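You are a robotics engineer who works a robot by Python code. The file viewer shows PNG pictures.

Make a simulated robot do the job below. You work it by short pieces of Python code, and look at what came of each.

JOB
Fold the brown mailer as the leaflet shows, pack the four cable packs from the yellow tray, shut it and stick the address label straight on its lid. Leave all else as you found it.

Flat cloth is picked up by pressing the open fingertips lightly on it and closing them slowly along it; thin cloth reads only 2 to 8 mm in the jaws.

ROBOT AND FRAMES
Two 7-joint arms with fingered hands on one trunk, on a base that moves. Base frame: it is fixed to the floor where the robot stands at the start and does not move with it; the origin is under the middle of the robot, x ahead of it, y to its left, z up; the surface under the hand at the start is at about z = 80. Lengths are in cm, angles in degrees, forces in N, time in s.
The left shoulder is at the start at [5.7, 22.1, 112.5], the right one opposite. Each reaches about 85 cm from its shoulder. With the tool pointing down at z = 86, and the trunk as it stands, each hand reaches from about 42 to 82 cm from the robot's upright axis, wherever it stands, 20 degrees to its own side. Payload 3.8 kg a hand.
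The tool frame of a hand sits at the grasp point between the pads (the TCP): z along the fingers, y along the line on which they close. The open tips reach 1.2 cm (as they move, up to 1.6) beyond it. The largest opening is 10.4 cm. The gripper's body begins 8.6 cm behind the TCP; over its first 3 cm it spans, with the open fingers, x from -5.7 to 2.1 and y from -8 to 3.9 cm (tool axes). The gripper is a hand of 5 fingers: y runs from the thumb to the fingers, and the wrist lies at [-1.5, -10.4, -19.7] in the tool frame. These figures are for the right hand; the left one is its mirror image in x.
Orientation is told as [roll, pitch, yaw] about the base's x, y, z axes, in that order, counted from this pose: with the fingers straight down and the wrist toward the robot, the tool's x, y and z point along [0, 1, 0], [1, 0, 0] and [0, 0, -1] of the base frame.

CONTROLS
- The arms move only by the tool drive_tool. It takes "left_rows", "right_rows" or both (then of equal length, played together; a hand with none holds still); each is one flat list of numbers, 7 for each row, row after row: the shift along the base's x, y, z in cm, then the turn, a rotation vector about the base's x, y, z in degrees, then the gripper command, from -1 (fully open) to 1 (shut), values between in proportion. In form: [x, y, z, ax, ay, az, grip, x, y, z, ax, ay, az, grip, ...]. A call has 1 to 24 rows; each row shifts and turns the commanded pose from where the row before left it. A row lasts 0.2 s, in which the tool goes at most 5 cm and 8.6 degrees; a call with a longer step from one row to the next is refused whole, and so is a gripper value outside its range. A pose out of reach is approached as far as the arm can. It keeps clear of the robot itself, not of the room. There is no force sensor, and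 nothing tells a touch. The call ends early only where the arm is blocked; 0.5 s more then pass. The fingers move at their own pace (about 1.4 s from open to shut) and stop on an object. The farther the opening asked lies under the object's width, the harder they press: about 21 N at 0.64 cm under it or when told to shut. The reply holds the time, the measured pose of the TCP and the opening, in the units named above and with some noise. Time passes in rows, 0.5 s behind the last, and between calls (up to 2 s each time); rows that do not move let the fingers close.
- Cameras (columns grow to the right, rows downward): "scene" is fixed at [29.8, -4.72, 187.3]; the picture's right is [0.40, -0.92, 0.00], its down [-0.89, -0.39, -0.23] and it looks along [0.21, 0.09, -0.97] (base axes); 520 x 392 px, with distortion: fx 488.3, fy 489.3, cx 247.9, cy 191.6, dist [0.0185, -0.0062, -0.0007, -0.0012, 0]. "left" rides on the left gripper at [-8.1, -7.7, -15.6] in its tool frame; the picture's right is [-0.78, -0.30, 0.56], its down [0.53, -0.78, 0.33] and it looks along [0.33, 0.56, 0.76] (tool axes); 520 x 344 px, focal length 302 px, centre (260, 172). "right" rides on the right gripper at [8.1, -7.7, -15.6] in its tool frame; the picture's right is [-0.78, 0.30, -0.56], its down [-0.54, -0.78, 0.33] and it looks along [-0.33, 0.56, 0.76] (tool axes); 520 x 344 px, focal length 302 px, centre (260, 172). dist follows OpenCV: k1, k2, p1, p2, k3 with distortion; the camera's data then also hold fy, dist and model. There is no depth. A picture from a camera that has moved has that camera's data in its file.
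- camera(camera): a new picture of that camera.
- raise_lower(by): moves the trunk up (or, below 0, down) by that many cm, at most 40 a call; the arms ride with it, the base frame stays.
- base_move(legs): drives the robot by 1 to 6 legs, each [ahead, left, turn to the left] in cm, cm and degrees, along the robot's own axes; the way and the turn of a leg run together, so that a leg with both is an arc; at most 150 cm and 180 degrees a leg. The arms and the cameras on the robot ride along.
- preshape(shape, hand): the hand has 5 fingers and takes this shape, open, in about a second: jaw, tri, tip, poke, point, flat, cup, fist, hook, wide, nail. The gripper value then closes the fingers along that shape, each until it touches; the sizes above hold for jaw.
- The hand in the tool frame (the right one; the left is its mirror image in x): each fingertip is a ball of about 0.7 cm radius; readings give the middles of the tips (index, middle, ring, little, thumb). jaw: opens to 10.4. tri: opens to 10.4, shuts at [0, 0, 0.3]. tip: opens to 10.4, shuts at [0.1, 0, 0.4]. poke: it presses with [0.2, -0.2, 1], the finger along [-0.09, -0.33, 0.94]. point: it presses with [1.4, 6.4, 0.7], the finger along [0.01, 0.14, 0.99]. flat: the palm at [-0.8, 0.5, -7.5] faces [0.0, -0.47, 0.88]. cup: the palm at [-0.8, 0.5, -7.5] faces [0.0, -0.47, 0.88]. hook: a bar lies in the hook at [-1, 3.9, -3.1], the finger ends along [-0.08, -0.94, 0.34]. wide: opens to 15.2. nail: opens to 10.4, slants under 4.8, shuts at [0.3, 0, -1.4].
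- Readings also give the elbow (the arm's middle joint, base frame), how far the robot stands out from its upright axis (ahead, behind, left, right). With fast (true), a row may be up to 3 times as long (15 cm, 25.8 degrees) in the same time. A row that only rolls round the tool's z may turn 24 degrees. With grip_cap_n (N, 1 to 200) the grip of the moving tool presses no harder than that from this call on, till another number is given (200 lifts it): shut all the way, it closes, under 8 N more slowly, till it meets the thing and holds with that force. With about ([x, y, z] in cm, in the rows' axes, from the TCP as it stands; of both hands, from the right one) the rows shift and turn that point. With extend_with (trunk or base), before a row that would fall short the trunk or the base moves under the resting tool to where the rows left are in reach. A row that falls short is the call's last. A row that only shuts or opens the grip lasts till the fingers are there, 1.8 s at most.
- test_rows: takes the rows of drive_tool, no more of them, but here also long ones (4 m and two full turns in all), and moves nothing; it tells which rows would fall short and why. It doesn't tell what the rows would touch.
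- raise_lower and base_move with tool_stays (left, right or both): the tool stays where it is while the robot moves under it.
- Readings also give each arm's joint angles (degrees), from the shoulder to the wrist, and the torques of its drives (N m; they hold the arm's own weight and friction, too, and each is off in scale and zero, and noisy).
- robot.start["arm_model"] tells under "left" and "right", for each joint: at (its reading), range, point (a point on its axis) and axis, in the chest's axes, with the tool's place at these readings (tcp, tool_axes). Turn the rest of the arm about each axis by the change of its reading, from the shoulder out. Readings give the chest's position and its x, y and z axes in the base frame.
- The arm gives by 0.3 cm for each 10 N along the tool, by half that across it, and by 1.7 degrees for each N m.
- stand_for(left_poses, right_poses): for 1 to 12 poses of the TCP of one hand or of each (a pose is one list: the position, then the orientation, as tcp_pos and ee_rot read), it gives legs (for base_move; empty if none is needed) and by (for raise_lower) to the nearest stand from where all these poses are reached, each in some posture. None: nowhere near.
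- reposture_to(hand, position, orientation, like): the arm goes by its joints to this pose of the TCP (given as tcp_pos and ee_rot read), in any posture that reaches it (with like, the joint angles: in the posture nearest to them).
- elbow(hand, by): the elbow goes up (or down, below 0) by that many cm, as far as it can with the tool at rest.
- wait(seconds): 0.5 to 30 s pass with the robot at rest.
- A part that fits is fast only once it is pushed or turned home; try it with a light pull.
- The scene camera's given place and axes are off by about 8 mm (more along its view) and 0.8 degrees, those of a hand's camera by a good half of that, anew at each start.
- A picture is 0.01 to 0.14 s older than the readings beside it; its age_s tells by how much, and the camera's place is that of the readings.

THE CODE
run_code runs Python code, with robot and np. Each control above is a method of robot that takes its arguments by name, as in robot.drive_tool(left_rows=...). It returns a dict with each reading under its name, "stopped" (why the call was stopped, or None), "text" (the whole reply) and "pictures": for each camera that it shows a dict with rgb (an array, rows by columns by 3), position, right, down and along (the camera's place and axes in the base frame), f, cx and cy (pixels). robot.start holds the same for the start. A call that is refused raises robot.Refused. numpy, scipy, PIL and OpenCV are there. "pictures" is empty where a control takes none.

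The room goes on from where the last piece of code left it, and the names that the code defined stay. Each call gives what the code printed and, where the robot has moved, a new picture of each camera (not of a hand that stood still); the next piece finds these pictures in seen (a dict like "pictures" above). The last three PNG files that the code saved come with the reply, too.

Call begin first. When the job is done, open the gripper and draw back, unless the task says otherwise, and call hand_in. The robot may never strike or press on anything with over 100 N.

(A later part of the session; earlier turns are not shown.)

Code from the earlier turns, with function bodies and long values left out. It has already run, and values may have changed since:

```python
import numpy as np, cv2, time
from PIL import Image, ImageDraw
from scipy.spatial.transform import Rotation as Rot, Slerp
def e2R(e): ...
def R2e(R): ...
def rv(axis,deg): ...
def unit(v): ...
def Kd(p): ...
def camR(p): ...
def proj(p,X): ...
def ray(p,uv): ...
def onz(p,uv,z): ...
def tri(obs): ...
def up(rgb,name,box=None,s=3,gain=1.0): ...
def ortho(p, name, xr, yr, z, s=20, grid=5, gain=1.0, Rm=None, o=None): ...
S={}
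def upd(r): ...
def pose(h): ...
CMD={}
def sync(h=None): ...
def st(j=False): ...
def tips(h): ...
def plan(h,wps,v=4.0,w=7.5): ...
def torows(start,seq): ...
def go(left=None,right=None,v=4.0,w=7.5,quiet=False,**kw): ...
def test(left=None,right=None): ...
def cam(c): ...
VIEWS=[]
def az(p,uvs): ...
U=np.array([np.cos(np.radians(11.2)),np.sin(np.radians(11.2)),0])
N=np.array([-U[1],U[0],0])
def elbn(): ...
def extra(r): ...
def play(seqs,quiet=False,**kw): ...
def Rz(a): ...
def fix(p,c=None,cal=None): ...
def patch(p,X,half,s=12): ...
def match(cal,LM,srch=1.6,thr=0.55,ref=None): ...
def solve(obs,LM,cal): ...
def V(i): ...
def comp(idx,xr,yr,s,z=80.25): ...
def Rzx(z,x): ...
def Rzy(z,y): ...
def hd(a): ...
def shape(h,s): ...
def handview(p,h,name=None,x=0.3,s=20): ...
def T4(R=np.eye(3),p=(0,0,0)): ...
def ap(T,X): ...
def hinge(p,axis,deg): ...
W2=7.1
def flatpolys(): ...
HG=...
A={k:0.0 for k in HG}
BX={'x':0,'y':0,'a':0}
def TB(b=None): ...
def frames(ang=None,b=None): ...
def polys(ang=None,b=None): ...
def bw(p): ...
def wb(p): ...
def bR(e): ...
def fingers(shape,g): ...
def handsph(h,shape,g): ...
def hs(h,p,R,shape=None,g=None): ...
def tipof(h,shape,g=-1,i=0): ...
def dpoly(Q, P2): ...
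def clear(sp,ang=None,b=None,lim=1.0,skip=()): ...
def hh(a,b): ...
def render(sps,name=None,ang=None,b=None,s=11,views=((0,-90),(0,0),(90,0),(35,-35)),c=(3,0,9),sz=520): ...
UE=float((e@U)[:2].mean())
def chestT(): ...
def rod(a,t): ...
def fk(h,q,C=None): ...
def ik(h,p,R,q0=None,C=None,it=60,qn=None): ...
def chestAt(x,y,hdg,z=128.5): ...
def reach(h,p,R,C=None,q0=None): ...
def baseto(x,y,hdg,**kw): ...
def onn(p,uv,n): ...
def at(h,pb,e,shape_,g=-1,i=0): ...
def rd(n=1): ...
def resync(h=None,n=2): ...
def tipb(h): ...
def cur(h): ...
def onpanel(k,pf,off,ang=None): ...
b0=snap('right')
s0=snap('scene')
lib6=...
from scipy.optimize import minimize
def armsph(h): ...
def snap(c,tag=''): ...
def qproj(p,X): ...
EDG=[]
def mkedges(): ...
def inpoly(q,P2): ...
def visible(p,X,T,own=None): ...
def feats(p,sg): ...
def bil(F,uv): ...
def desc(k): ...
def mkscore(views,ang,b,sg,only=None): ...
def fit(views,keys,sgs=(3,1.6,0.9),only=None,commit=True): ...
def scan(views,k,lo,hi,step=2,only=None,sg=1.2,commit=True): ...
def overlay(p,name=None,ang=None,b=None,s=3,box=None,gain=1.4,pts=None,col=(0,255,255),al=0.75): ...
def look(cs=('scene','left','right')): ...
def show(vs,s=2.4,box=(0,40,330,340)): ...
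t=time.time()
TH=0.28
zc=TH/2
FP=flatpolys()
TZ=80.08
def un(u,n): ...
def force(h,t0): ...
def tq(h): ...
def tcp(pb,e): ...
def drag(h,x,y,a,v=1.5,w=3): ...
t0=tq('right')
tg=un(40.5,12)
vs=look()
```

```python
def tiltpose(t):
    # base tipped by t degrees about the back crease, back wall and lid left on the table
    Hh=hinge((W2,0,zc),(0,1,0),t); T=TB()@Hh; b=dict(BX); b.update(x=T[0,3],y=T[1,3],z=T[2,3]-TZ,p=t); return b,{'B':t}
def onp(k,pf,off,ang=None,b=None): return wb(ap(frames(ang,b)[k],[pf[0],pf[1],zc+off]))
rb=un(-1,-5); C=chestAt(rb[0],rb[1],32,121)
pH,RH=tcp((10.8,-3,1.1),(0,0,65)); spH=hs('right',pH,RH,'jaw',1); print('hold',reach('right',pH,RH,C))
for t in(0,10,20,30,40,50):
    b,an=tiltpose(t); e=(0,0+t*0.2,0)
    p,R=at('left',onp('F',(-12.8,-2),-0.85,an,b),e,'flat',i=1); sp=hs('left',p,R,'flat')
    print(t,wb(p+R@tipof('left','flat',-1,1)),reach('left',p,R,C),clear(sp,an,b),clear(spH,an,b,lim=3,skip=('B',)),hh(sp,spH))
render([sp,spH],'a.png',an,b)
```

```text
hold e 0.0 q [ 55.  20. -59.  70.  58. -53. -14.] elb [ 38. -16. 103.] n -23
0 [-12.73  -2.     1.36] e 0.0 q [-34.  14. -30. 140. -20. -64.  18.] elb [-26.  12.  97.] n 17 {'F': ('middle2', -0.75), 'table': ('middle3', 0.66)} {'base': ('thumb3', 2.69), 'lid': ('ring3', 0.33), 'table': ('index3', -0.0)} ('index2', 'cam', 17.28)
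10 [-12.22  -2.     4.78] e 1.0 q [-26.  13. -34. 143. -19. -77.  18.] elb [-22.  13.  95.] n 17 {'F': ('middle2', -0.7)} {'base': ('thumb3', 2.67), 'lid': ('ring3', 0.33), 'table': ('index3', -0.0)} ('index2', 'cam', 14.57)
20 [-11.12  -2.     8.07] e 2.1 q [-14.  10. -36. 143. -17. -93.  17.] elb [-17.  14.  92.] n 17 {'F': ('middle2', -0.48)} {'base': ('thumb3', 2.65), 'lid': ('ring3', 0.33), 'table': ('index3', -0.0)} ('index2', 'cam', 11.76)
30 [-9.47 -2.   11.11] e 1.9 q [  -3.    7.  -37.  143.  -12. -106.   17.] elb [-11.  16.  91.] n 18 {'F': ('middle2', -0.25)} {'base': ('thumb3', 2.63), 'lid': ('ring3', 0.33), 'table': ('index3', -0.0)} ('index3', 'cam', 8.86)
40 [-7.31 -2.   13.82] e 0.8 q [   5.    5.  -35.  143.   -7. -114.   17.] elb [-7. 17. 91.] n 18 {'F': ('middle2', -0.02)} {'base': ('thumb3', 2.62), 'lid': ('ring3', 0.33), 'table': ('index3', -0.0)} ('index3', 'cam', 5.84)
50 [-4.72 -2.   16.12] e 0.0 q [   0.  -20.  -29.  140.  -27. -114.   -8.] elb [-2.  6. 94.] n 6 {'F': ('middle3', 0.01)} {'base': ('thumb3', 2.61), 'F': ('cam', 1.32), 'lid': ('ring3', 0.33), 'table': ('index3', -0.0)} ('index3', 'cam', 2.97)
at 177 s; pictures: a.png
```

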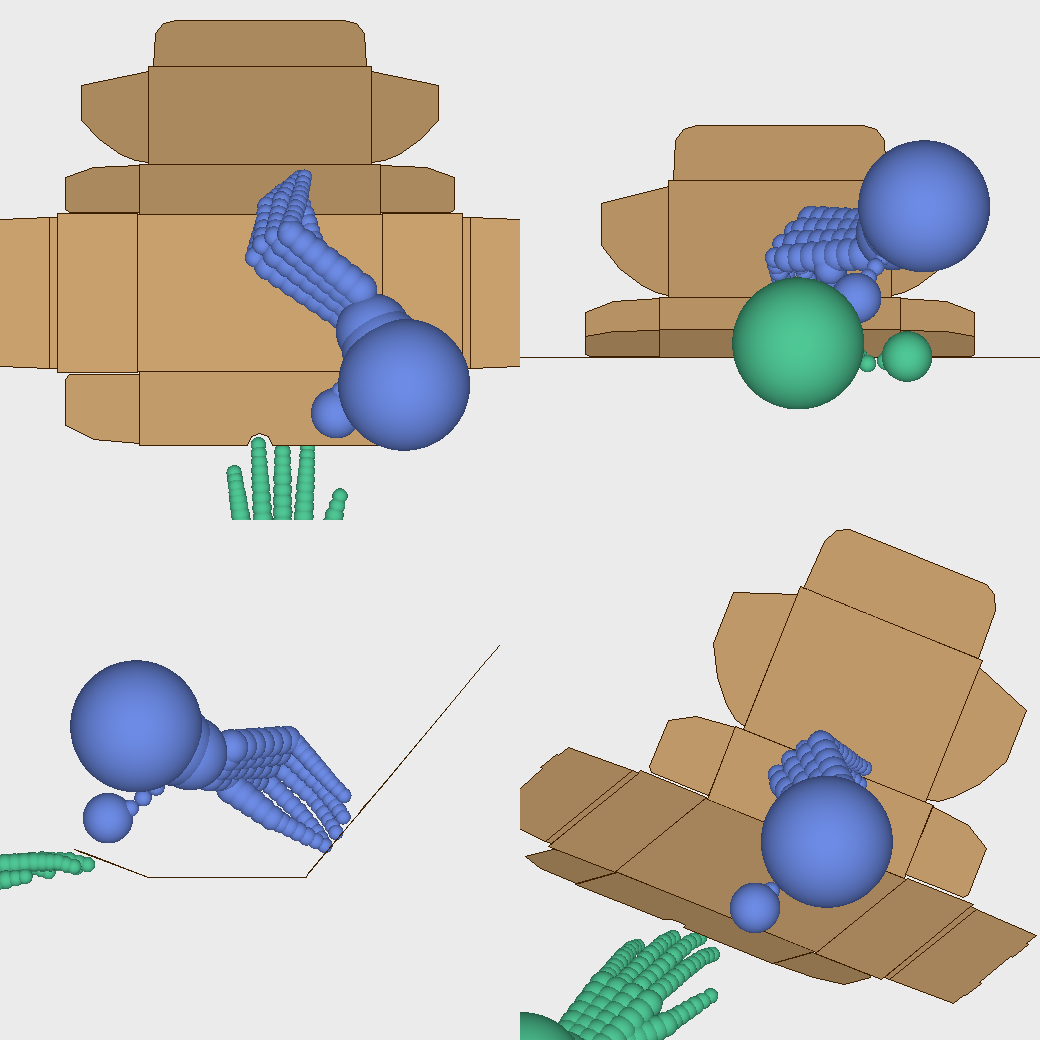

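```python
def stands(ps,us=(-10,-7,-4,-1),hs_=(25,32,40,47),zs=(120,124,128,133),n=-5,top=6):
    out=[]
    for u in us:
      for hdg in hs_:
        for z in zs:
            rb=un(u,n); C=chestAt(rb[0],rb[1],hdg,z); m=1e9
            for h,p,R in ps:
                sh=ap(C,[3.97,22.11 if h=='left' else -22.11,0]); w=p+R@np.array([1.5 if h=='left' else -1.5,-10.4,-19.7]); d=np.linalg.norm(w-sh)
                m=min(m,61.5-d,(d-22)*0.7)
            out.append((round(m,1),u,hdg,z))
    out.sort(reverse=True); return out[:top]
ps=[('right',pH,RH)]
for t in(0,20,48):
    b,an=tiltpose(t); ps.append(('left',)+at('left',onp('F',(-12.8,-2),-0.85,an,b),(0,-5,0),'flat',i=1))
ps.append(('right',)+at('right',(18,-8,1.5),(0,-15,65),'flat',i=1))
print(stands(ps)); print(stands(ps[:-1]))
```

```text
[(np.float64(7.2), -1, 47, 128), (np.float64(6.7), -4, 47, 124), (np.float64(6.4), -7, 47, 120), (np.float64(6.0), -7, 47, 124), (np.float64(6.0), -10, 47, 120), (np.float64(5.5), -1, 40, 128)]
[(np.float64(7.2), -1, 47, 128), (np.float64(6.7), -4, 47, 124), (np.float64(6.4), -7, 47, 120), (np.float64(6.0), -7, 47, 124), (np.float64(6.0), -10, 47, 120), (np.float64(5.7), -4, 47, 128)]
at 177 s; pictures: none, as the robot has not moved
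```

```python
def rob(p,e=None):
    x,y,a=S['robot x, y, heading']; P_=np.array([x,y,0])+Rz(a)@np.array(p,float)
    return P_ if e is None else (P_,Rz(a)@e2R(e))
go(left=rob((40,12,100),(0,0,-15)),right=rob((48,-12,100),(0,0,40)))
rb=un(-2,-5); baseto(rb[0],rb[1],40); resync(); st(1)
shape('left','flat')
go(right=(None,None,1))
vs=look(); fit(vs,['x','y','a'],sgs=(1.6,0.9))
for v in vs: fit([v],['x','y','a'],sgs=(1.6,0.9),commit=False)
pH,RH=tcp((10.8,-3,1.1),(0,0,68)); print(reach('right',pH,RH))
for t in(0,20,48):
    b,an=tiltpose(t); print(reach('left',*at('left',onp('F',(-12.8,-2.5),-0.85,an,b),(0,-5,0),'flat',i=1)))
```

```text
left at [25.01 20.26 99.89] [0.3, -0.1, 6.7] err [-0.03  0.21 -0.11] [ 0.31 -0.06 -0.1 ] gap 9.78 elbn 24.1
right at [41.3   0.73 99.94] [-0.1, -0.3, 61.9] err [-0.08 -0.   -0.06] [ 0.22 -0.23  0.1 ] gap 10.35 
[] None [-0.45, -5.66, 39.9] elbn 22.6
left [21.86, 29.85, 99.86] [0.3, 0.0, 25.2] gap 9.78 jaw elb [-13.93, 20.12, 100.34]
   q [5.2, 13.6, -15.7, 132.8, 10.8, -94.7, 9.5] tq [6.53, -0.04, 1.78, 5.73, -0.18, 0.99, -0.19]
right [43.23, 16.31, 100.05] [-0.2, -0.2, 80.2] gap 10.35 jaw elb [40.2, -26.56, 114.74]
   q [45.6, 48.6, -50.8, 111.3, 56.9, -64.4, 10.6] tq [13.39, 2.1, 7.88, 4.71, 0.08, 0.7, 0.16]
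t 184.2 stopped None base [-0.46, -5.65, 39.8] chest [-2.31, -7.0, 128.6]
right at [ 43.23  16.31 100.05] [-0.2, -0.2, 80.2] err [0.01 0.   0.  ] [0. 0. 0.] gap 0.03 
fit 0.513 {'x': 39.09, 'y': 24.0, 'a': 17.62}
fit 0.548 {'x': 39.06, 'y': 23.95, 'a': 17.62}
fit 0.529 {'x': 39.12, 'y': 24.08, 'a': 17.74}
fit 0.476 {'x': 39.04, 'y': 24.04, 'a': 17.62}
e 0.0 q [ 48.  22. -58.  57.  66. -42. -27.] elb [ 37. -14. 110.] n -21
e 0.0 q [-28.  15. -33. 119. -17. -46.  19.] elb [-26.   9. 102.] n 14
e 0.0 q [-24.  16. -36. 129. -15. -59.  18.] elb [-25.  11. 102.] n 15
e 0.0 q [ -7.  10. -38. 130.  -9. -77.  17.] elb [-17.  14.  99.] n 17
at 189 s; pictures: scene, right, left
```

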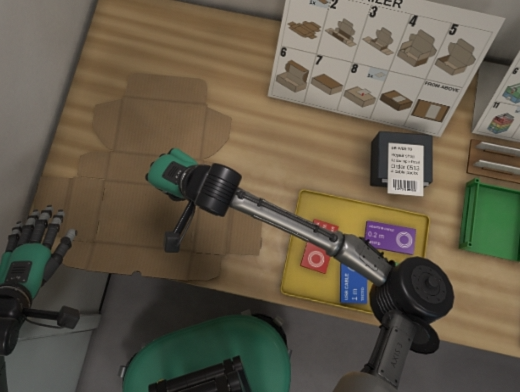

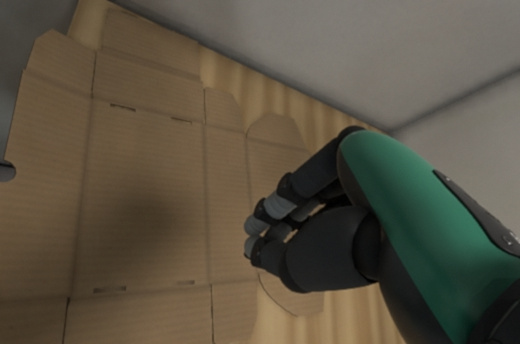

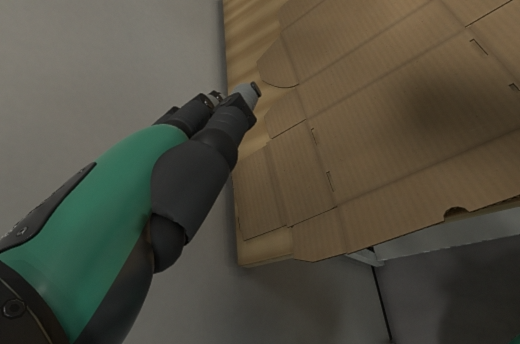

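```python
eL=(0,-5,0)
go(left=at('left',(-19,-3,8),eL,'flat',i=1),right=tcp((10,-3,6),(0,0,68)),v=3)
go(right=tcp((10,-3,1.9),(0,0,68)),v=1.5); t0R=tq('right')
go(right=tcp((10,-3,1.3),(0,0,68)),v=.3); print(force('right',t0R))
go(right=tcp((10,-3,0.9),(0,0,68)),v=.3); print(force('right',t0R),S['right_fingertips'])
go(left=[at('left',(-17,-3,1.1),eL,'flat',i=1),at('left',(-12.6,-3,1.0),eL,'flat',i=1)],v=1.5); t0L=tq('left')
def tw(t):
    b,an=tiltpose(t); return at('left',onp('F',(-12.7,-3),-0.85,an,b),eL,'flat',i=1)
go(left=[tw(t) for t in range(0,26,4)],v=1.5); print('L',force('left',t0L),'R',force('right',t0R))
vs=look(); b,an=tiltpose(22)
for p,n in zip(vs,'abc'): overlay(p,n+'.png',an,b,s=2)
```

```text
left at [12.04 10.84 85.38] [0.3, -5.1, 17.5] err [-0.22 -0.33  0.11] [ 0.32 -0.01 -0.09] gap 9.58 elbn 15.2
right at [49.18 23.99 86.13] [-0.2, 0.0, 85.4] err [-0.34 -0.18  0.05] [-0.02 -0.2  -0.22] gap 0.03 
right at [49.42 24.01 81.9 ] [-0.1, 0.0, 85.4] err [-0.1  -0.16 -0.08] [-0.01 -0.1  -0.22] gap 0.03 
right at [49.41 24.11 81.49] [-0.2, 0.0, 85.4] err [-0.11 -0.06  0.11] [-0.02 -0.2  -0.22] gap 0.03 
[ 0.39 -0.31  1.58]
right at [49.43 24.1  81.31] [-0.3, -0.3, 85.4] err [-0.09 -0.07  0.33] [ 0.28 -0.32 -0.22] gap 0.03 
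[ 0.06 -1.87  7.35] [[0.38, -0.17, 0.25], [-1.33, 0.08, 0.34], [-2.68, 0.41, 0.12], [-4.27, 4.08, -1.18], [-0.28, 0.96, -0.31]]
left at [18.21 12.88 78.39] [0.1, -4.9, 17.6] err [-0.15 -0.23  0.12] [ 0.06  0.13 -0.01] gap 9.58 elbn 15.1
left at [20.23 13.64 86.42] [0.1, -4.7, 17.5] err [-0.17 -0.12 -0.1 ] [ 0.    0.32 -0.11] gap 9.58 elbn 14.7
L [-1.93 -0.16 -0.75] R [ 0.2  -1.73  7.91]
at 198 s; pictures: scene, right, left, a.png, b.png, c.png
```

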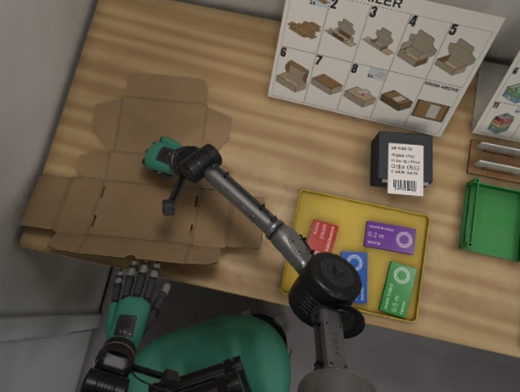

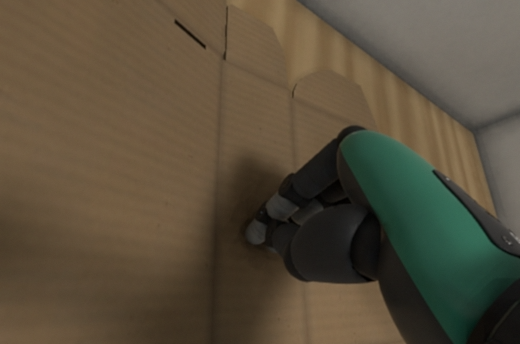

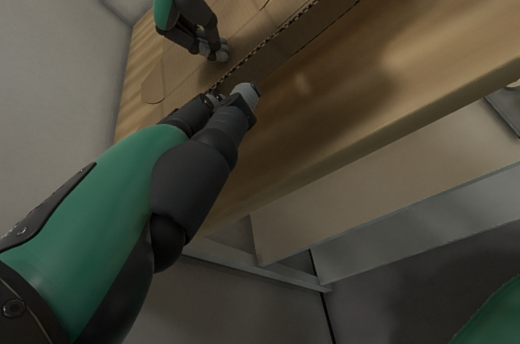

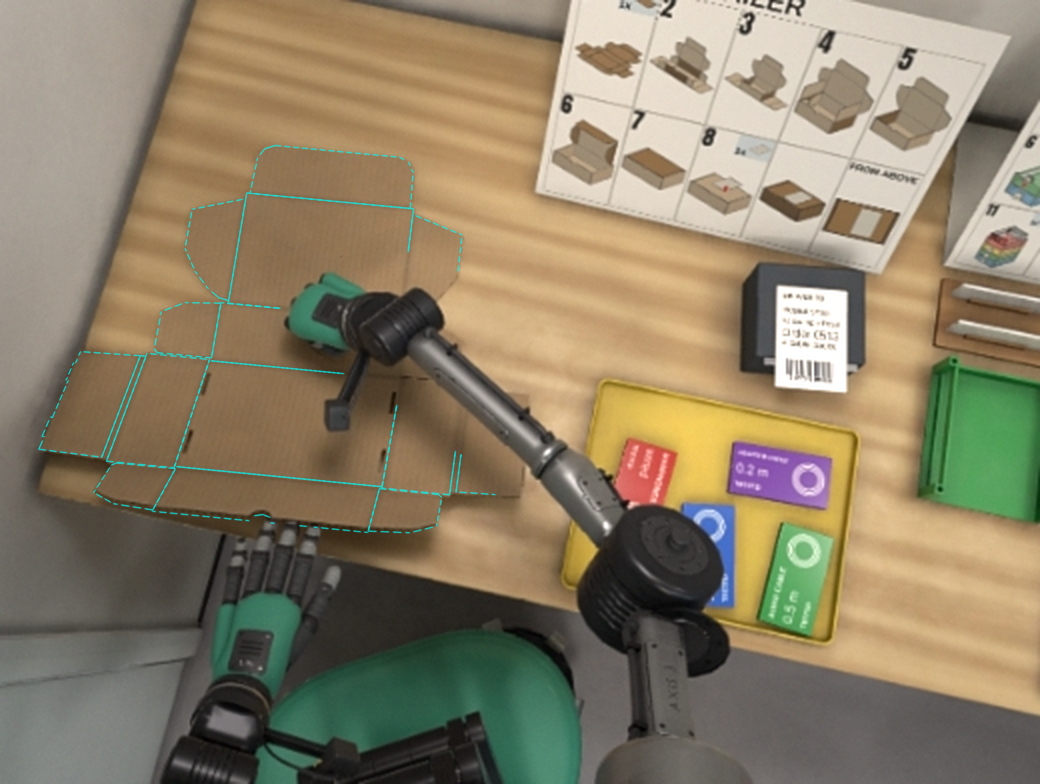

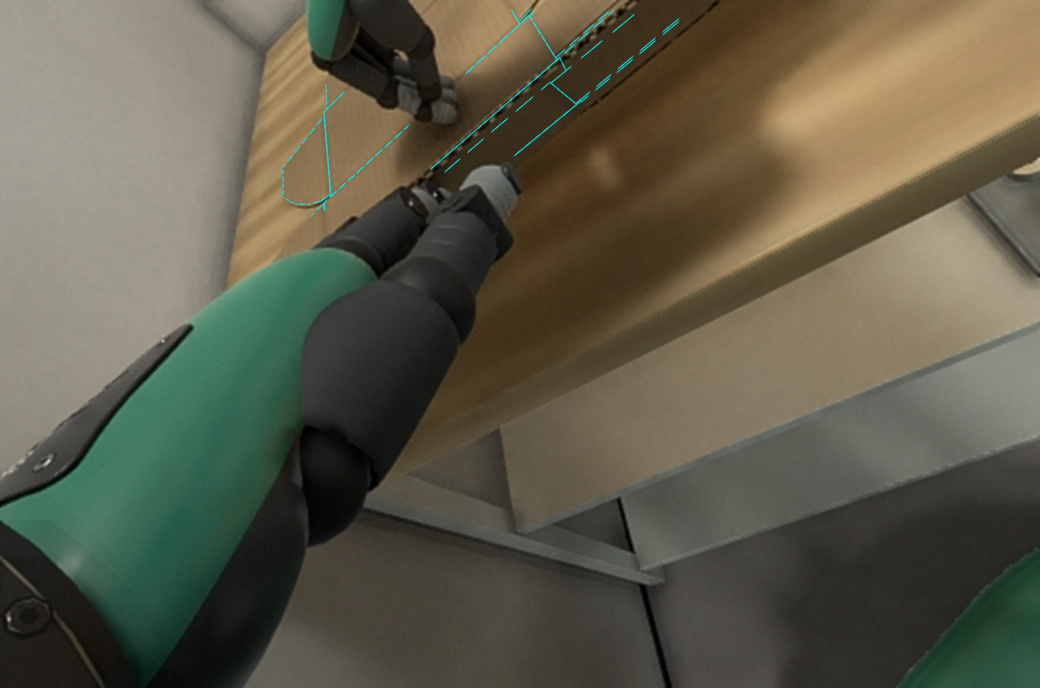

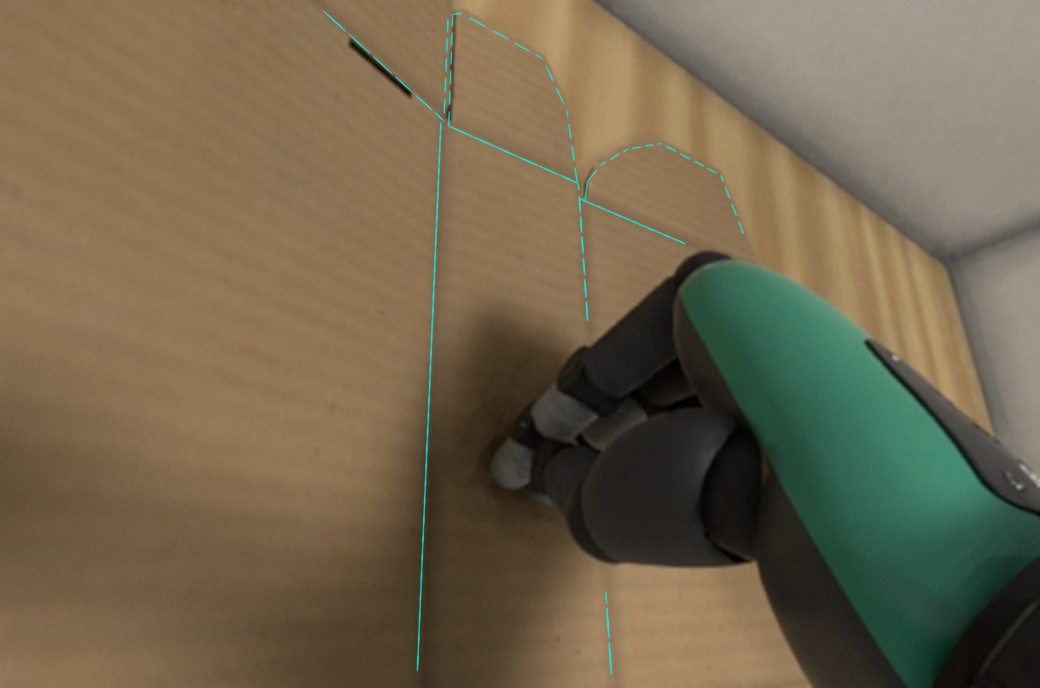

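```python
b,an=tiltpose(47); print(clear(cur('right'),an,b,lim=3),hh(hs('left',*tw(47),'flat'),cur('right')))
go(left=[tw(t) for t in range(27,48,4)],v=1.5); print('L',force('left',t0L),'R',force('right',t0R))
vs=look()
def scant(vs,lo,hi):
    best=[]
    for t in np.arange(lo,hi,1.0):
        b,an=tiltpose(t); best.append((round(mkscore(vs,an,b,1.2,{'base','SL','SR','IL','IR'})(an,b),3),t))
    best.sort(reverse=True); print(best[:3]); return best[0][1]
t=scant(vs,30,55); b,an=tiltpose(t)
overlay(vs[0],'a.png',an,b,s=3,box=(0,40,330,340))
```

```text
{'base': ('index3', 1.78), 'F': ('cam', 1.69), 'B': ('index3', -0.48), 'lid': ('ring3', 0.84), 'table': ('index3', -0.2)} ('index3', 'cam', 3.27)
left at [24.93 15.21 92.5 ] [0.2, -4.8, 17.3] err [-0.2  -0.05 -0.15] [ 0.13  0.25 -0.3 ] gap 9.58 elbn 17.7
L [-2.11 -1.62 -1.28] R [ 0.29 -1.59  8.56]
[(np.float64(0.563), np.float64(41.0)), (np.float64(0.559), np.float64(40.0)), (np.float64(0.55), np.float64(44.0))]
at 200 s; pictures: scene, left, a.png
```

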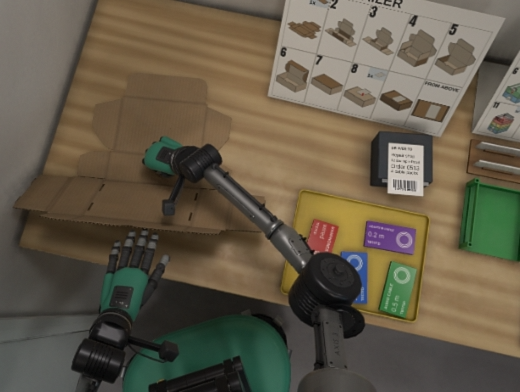

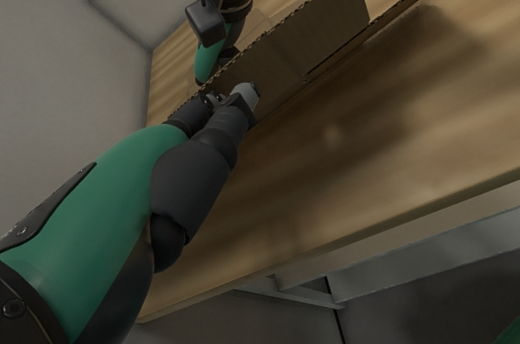

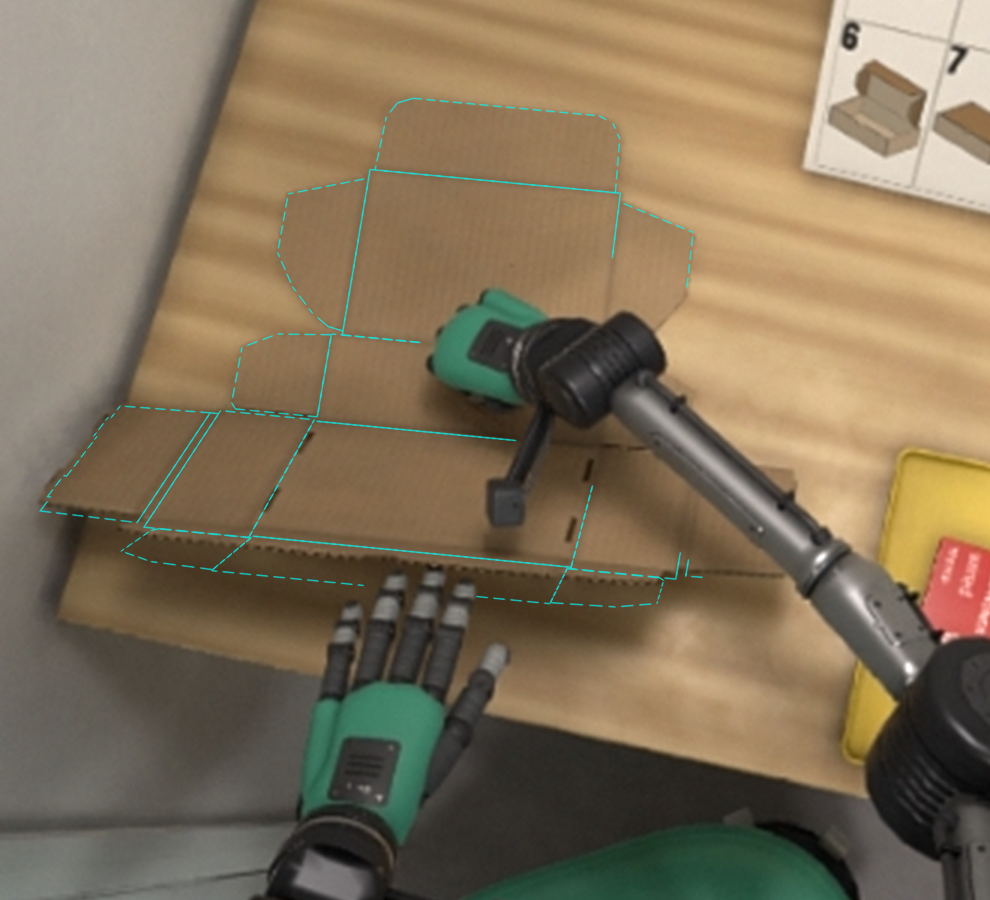

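```python
scan_b,an=tiltpose(42)
print([(f,round(mkscore(vs,dict(an,F=f),scan_b,1.2,{'F','eFL','eFR'})(dict(an,F=f),scan_b),2)) for f in range(20,56,4)])
go(left=[tw(t) for t in range(43,2,-4)],v=1.5)
go(left=[at('left',(-18,-3,3),eL,'flat',i=1),at('left',(-20,-3,12),eL,'flat',i=1)],v=2.5)
vs=look(); t=scant(vs,0,35); b,an=tiltpose(t)
print([(f,round(mkscore(vs,dict(an,F=f),b,1.2,{'F','eFL','eFR'})(dict(an,F=f),b),2)) for f in range(14,40,2)])
overlay(vs[0],'a.png',an,b,s=3,box=(0,40,330,340)); overlay(vs[1],'b.png',an,b,s=2)
```

```text
[(20, np.float64(0.28)), (24, np.float64(0.3)), (28, np.float64(0.38)), (32, np.float64(0.5)), (36, np.float64(0.47)), (40, np.float64(0.5)), (44, np.float64(0.47)), (48, np.float64(0.33)), (52, np.float64(0.29))]
left at [18.23 13.03 79.76] [0.1, -5.0, 17.4] err [-0.17 -0.09  0.14] [ 0.1   0.03 -0.21] gap 9.58 elbn 18.4
NOTE ['left hand out of reach, approached as far as the arm can: row 7 (row 7: joint 4 at its end (1 is at the shoulder); short by 0.7 cm and 0.0 degrees)']
STOPPED None
left err [-0.01 -0.12 -0.48]
left at [11.29 10.75 88.79] [0.1, -5.1, 17.4] err [0. 0. 0.] [0. 0. 0.] gap 9.58 elbn 19.2
[(np.float64(0.556), np.float64(15.0)), (np.float64(0.548), np.float64(19.0)), (np.float64(0.544), np.float64(16.0))]
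[(14, np.float64(0.48)), (16, np.float64(0.6)), (18, np.float64(0.55)), (20, np.float64(0.58)), (22, np.float64(0.6)), (24, np.float64(0.64)), (26, np.float64(0.62)), (28, np.float64(0.57)), (30, np.float64(0.52)), (32, np.float64(0.44)), (34, np.float64(0.43)), (36, np.float64(0.43)), (38, np.float64(0.41))]
at 205 s; pictures: scene, left, a.png, b.png
```

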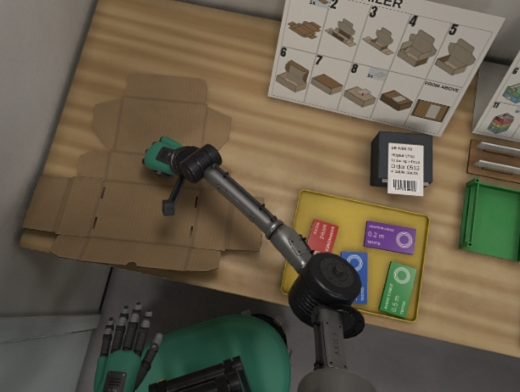

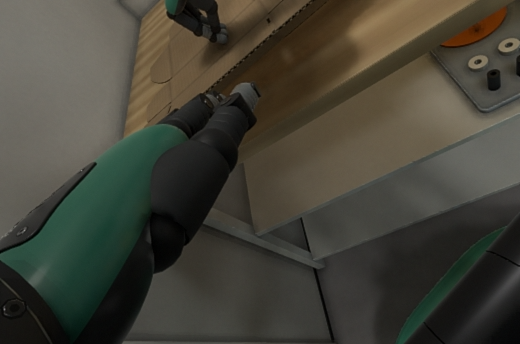

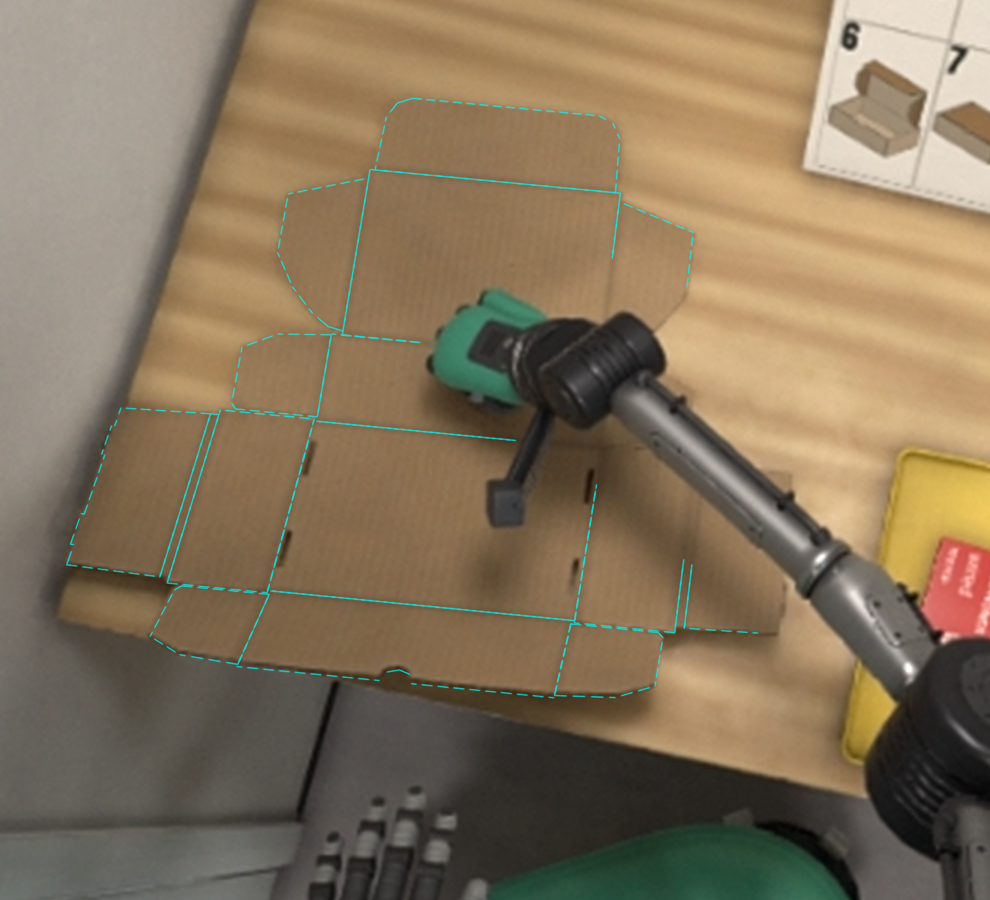

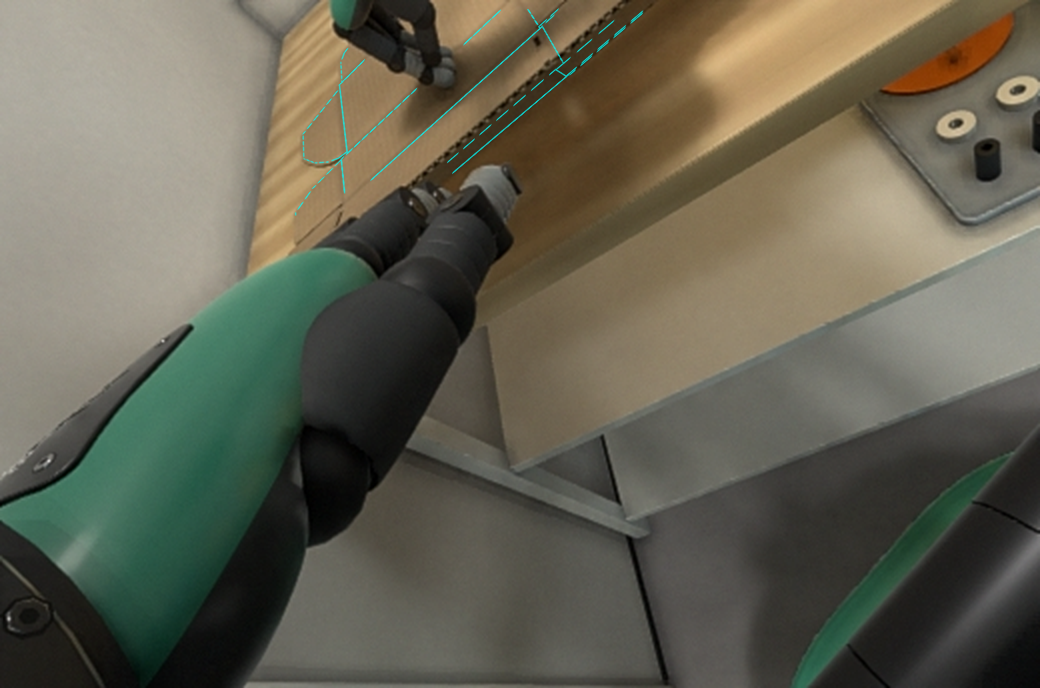

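```python
lib7=r'''
def shoulder(h,C=None): return ap(chestT() if C is None else C,[3.97,22.11 if h=='left' else -22.11,0])
def wristof(h,p,R): return p+R@np.array([1.5 if h=='left' else -1.5,-10.4,-19.7])
def elbowguess(h,w,e0,C=None):
    s=shoulder(h,C); d=np.linalg.norm(w-s); dn=(w-s)/d; dd=min(d,62.0); a=(29.4**2-32.9**2+dd*dd)/(2*dd); r=np.sqrt(max(29.4**2-a*a,0)); v=e0-s; v=unit(v-dn*(v@dn)); return s+dn*a+v*r,d
OBST=[]   # world boxes: (T, half sizes)
def dists(o,Ti,skip=()):
    D=[dpoly(ap(Ti[k],o[:,:3]),FP[k])-o[:,3] for k in FP if k not in skip]
    D.append(np.hypot(np.maximum(UE-o[:,:3]@U,0),np.maximum(o[:,2]-TZ,0))+np.minimum(o[:,2]-TZ,0)*(o[:,:3]@U>UE)-o[:,3]); D.append(42.5-o[:,:3]@N-o[:,3])
    for T,hsz in OBST:
        q=np.abs(ap(np.linalg.inv(T),o[:,:3]))-hsz; D.append(np.linalg.norm(np.maximum(q,0),axis=1)+np.minimum(q.max(1),0)-o[:,3]-0.5)
    return np.array(D)
def oplan(h,steps,shape_,g,i,e0,other=None,m=1.0,lam=0.002,pref=None,lp=0.0005,C=None,tip=None,verbose=True,free=()):
    """steps: list of (tip point in the box frame, angles[, box pose]); returns waypoints"""
    o0,nm=handsph(h,shape_,g); tp=tipof(h,shape_,g,i) if tip is None else np.array(tip,float)
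    dt=np.linalg.norm(o0[:,:3]-tp,axis=1); mm=np.minimum(m,np.maximum(dt*0.22-0.1,-0.1)); mm[np.array([n in('wrist','cam') for n in nm])]=m+0.8
    for j,n in enumerate(nm):
        if n in free: mm[j]=-0.1
    R=bR(e0); el=np.array(S[h+'_elbow']); out=[]; mm=np.r_[mm,[m+1]*6]; nm=nm+['arm']*6
    for si,stp in enumerate(steps):
        pb,an=stp[:2]; T=frames(an,stp[2] if len(stp)>2 else None); Ti={k:np.linalg.inv(v) for k,v in T.items()}; pw=bw(pb); Rp=R
        Rpref=None if pref is None else bR(pref[si] if isinstance(pref,list) else pref)
        def ev(x,info=False):
            R=Rot.from_rotvec(np.radians(x)).as_matrix()@Rp; p=pw-R@tp; o=o0.copy(); o[:,:3]=o[:,:3]@R.T+p
            w=wristof(h,p,R); e,d=elbowguess(h,w,el,C); o=np.vstack([o,np.c_[np.linspace(w,e,7)[1:],np.full(6,3.8)]])
            D=dists(o,Ti); c=(np.maximum(mm-D.min(0),0)**2).sum()
            flex=np.degrees(np.arccos(np.clip(unit(w-e)@(R@np.array([0,.6,.8])),-1,1)))
            c+=0.5*max(d-59.5,0)**2+0.5*max(24-d,0)**2+0.02*max(flex-100,0)**2
            dd=99
            if other is not None:
                DD=np.linalg.norm(o[:,None,:3]-other[0][None,:,:3],axis=2)-o[:,3][:,None]-other[0][:,3][None]; dd=DD.min(); c+=(np.maximum(2.5-DD.min(1),0)**2).sum()*0.5
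            c+=(lam if si else lam*0.1)*(x@x)
            if Rpref is not None: c+=lp*np.degrees(Rot.from_matrix(R@Rpref.T).magnitude())**2
            if info:
                ks=list(FP)+['table','wall']+['obst']*len(OBST); j=(D.min(0)-mm).argmin()
                return R,p,e,'c %.2f worst %s-%s %.2f d %.0f flex %.0f other %.1f'%(c,nm[j],ks[D[:,j].argmin()],D[:,j].min(),d,flex,dd)
            return c
        r=minimize(ev,np.zeros(3),method='Nelder-Mead',options=dict(initial_simplex=np.vstack([np.zeros(3),np.eye(3)*8]),xatol=0.5,fatol=1e-3,maxfev=150))
        R,p,el,inf=ev(r.x,True); out.append((p,R))
        if verbose: print(si,np.round(pb,1),R2e(Rz(-BX['a'])@R).round(),inf)
    return out
def qpath(h,wps):
    q=None; Q=[]
    for p,R,_ in plan(h,[tuple(w) for w in wps]):
        q,e,pts=ik(h,p,R,q); Q.append(np.r_[q,e,pts[3]@N])
    Q=np.array(Q); print(h,'qmin',Q.min(0).round(),'qmax',Q.max(0).round())
def sweep(h,wps,ang=None,shape_=None,other=None,lim=0.5,skip=()):
    worst={}
    for j,(p,R,g) in enumerate(plan(h,[tuple(w) for w in wps],1.0,4)):
        sp=hs(h,p,R,shape_,g); c=clear(sp,ang,lim=lim,skip=skip)
        for T,hsz in OBST:
            q=np.abs(ap(np.linalg.inv(T),sp[0][:,:3]))-hsz; d=np.linalg.norm(np.maximum(q,0),axis=1)-sp[0][:,3]
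            if d.min()<1.5: c['obst']=(sp[1][d.argmin()],round(float(d.min()),2))
        if other is not None:
            a,b_,d=hh(sp,other)
            if d<2: c['other']=(a+'/'+b_,d)
        for k,v in c.items():
            if k not in worst or v[1]<worst[k][1]: worst[k]=v+(j,)
    print('sweep',h,worst); return worst
'''
open('lib7.py','w').write(lib7); exec(lib7)
RT=Rz(11.2)
OBST[:]=[(T4(RT,un(44.5,-31.2)+[0,0,81]),np.array([11.8,14.7,1.0])),(T4(Rz(20),[68,-21.5,84]),np.array([6.5,6.5,4.5])),(T4(RT@rv([0,1,0],25),un(83,-25)+[0,0,94]),np.array([0.5,21,15.5]))]
go(right=(CMD['right'][0]+[0,0,2.5],None),v=0.7); go(right=tcp((2,-22,18),(0,0,60))+(-1,),v=3)
go(left=at('left',(-8,0,14),(0,5,0),'flat',i=1)); shape('left','jaw'); shape('right','flat')
resync(); vs=look(); A['F']=23; scan(vs,'B',0,24,only={'B','lid','tuck','dL','dR','eBL','eBR'}); fit(vs,['x','y','a','F','B','lid','p','z']); show(vs)
```

```text
right at [49.54 24.05 83.32] [-0.2, 0.0, 85.3] err [ 0.02 -0.12 -0.16] [-0.02 -0.2  -0.32] gap 0.03 
right at [47.61  3.8  98.1 ] [0.1, -0.4, 77.6] err [-0.04  0.16  0.02] [ 0.41  0.01 -0.02] gap 9.7 
left at [21.89 17.15 93.22] [-0.1, 4.7, 17.6] err [ 0.37 -0.11  0.09] [-0.   -0.32 -0.01] gap 9.58 elbn 18.0
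scan B [(0.0, 0.57), (20.0, 0.26)]
fit 0.416 {'x': 39.08, 'y': 24.15, 'a': 17.4, 'F': 24.64, 'B': -1.26, 'lid': 0.64, 'p': -0.43, 'z': 0.13}
at 214 s; pictures: scene, right, left, a.png, b.png, c.png
```

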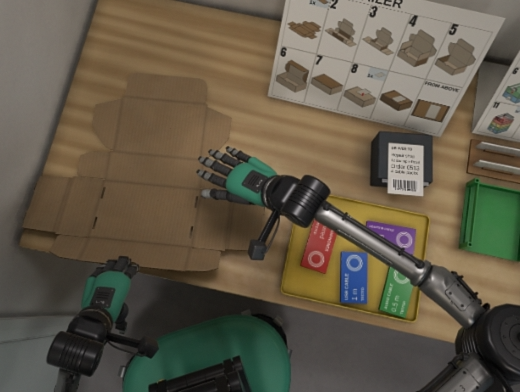

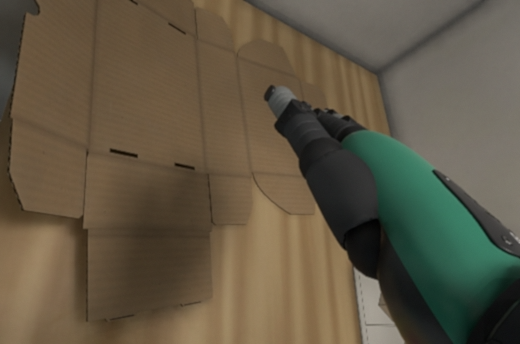

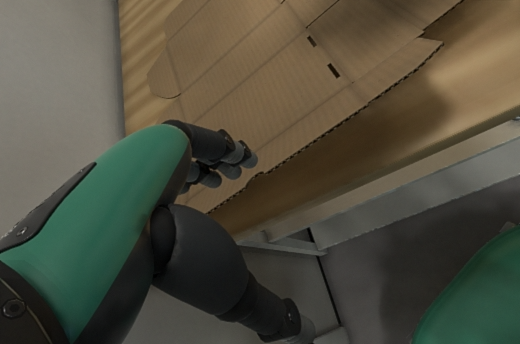

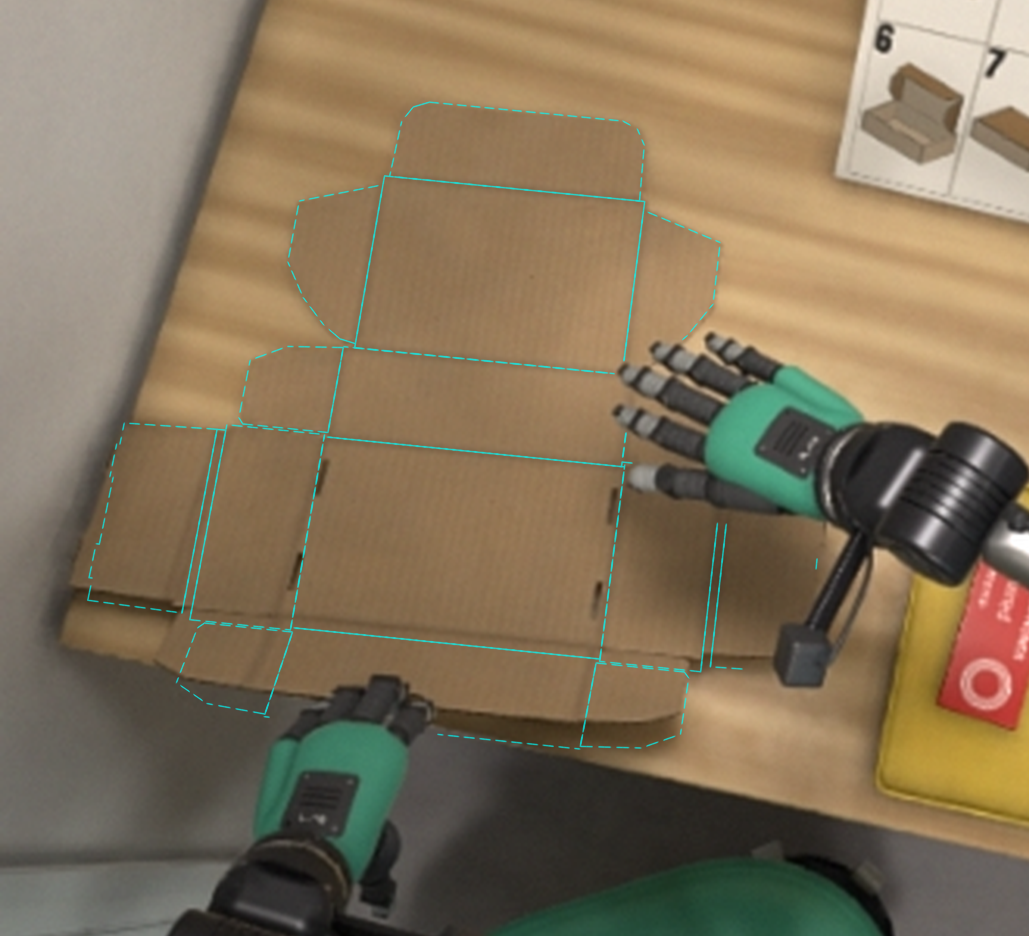

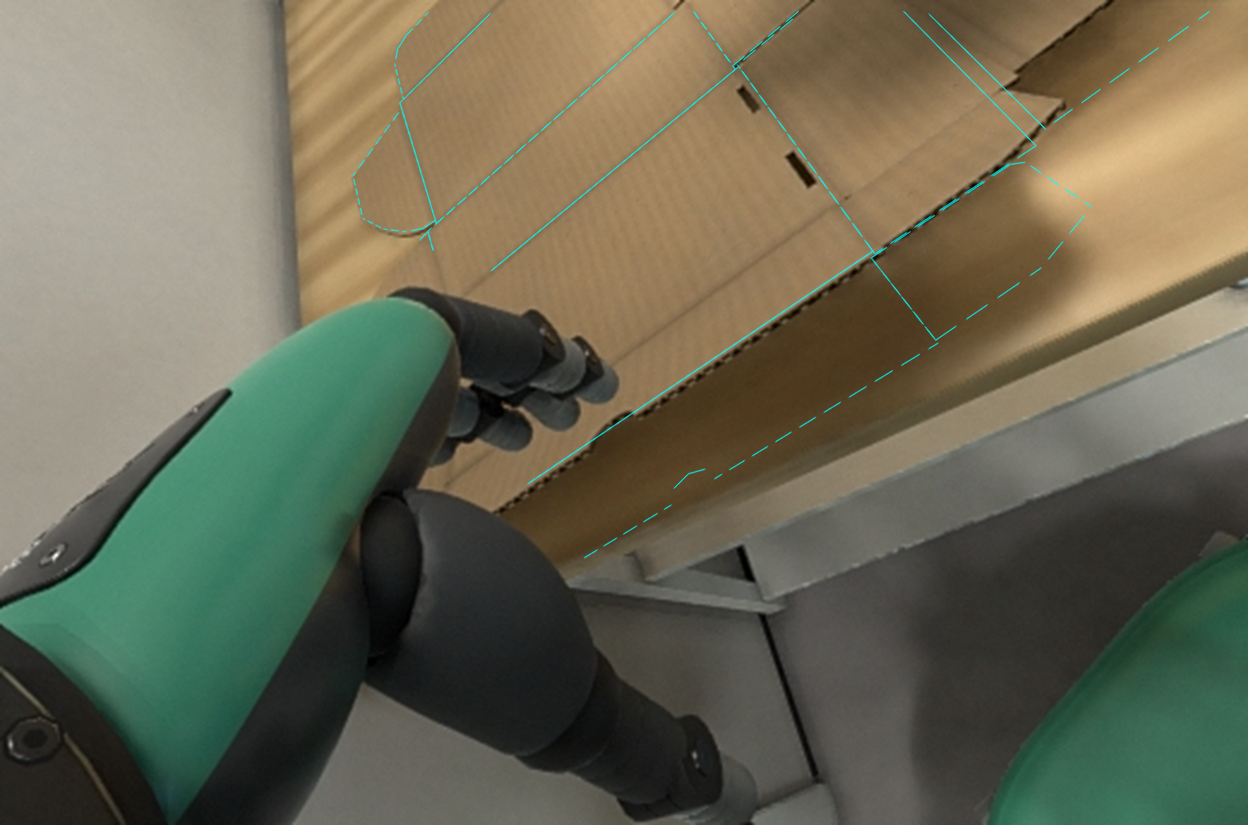

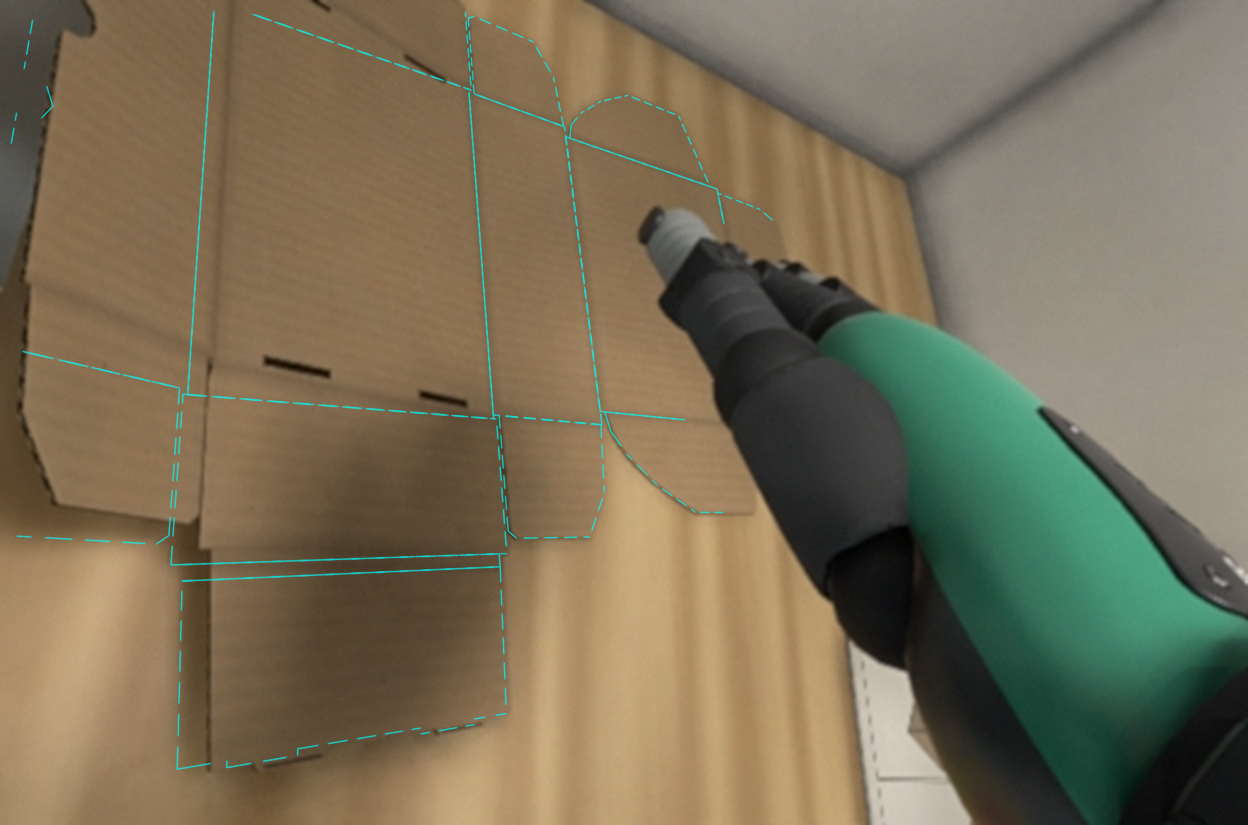

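```python
BX.clear(); BX.update(x=39.09,y=24.05,a=17.6); A.update(B=0,lid=0,F=24)
eH=(0,-22,-8)
go(left=tcp((-10,-2,14),eH)+(0.85,)); go(left=[tcp((-4,-3,9),eH),tcp((-3.5,-3,5.5),eH)],v=2)
go(left=tcp((-3.7,-3,1.9),eH),v=0.7); t0L=tq('left')
go(left=tcp((-3.7,-3,1.3),eH),v=0.3); print(force('left',t0L),tipb('left')[:,2])
go(left=tcp((-3.7,-3,0.9),eH),v=0.3); print(force('left',t0L),tipb('left')[:,2],S['left_fingertips'])
vs=look(); A['B']=16; fit(vs,['x','y','a','F','B','lid']); show(vs)
```

```text
left at [30.2  19.38 93.86] [-0.1, -21.8, 9.8] err [ 0.04  0.26 -0.22] [-0.13  0.18  0.16] gap 0.9 elbn 20.2
left at [36.47 20.35 85.46] [0.0, -22.1, 9.6] err [-0.19  0.22 -0.12] [ 0.02 -0.1  -0.  ] gap 0.63 elbn 20.4
left at [36.14 20.03 81.8 ] [0.0, -22.1, 9.6] err [-0.33 -0.04 -0.18] [ 0.02 -0.1  -0.  ] gap 0.66 elbn 20.8
left at [36.12 20.07 81.74] [-0.1, -22.3, 9.6] err [-0.35 -0.    0.36] [-0.04 -0.31 -0.04] gap 0.81 elbn 20.7
[-0.58 -0.02  7.02] [1.6  1.69 2.13 3.3  1.17]
left at [36.25 20.11 81.84] [-0.1, -22.4, 9.6] err [-0.22  0.04  0.86] [-0.02 -0.41 -0.04] gap 0.69 elbn 20.8
[-2.2  -0.13 13.36] [1.7  1.79 2.23 3.4  1.2 ] [[-0.64, 0.96, 0.46], [1.14, 1.16, 0.44], [2.78, 1.15, -0.04], [4.3, 1.42, -1.2], [-0.03, -0.94, 0.22]]
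fit 0.492 {'x': 39.01, 'y': 24.07, 'a': 17.51, 'F': 23.43, 'B': 15.44, 'lid': -1.62}
at 223 s; pictures: scene, left, a.png, b.png, c.png
```

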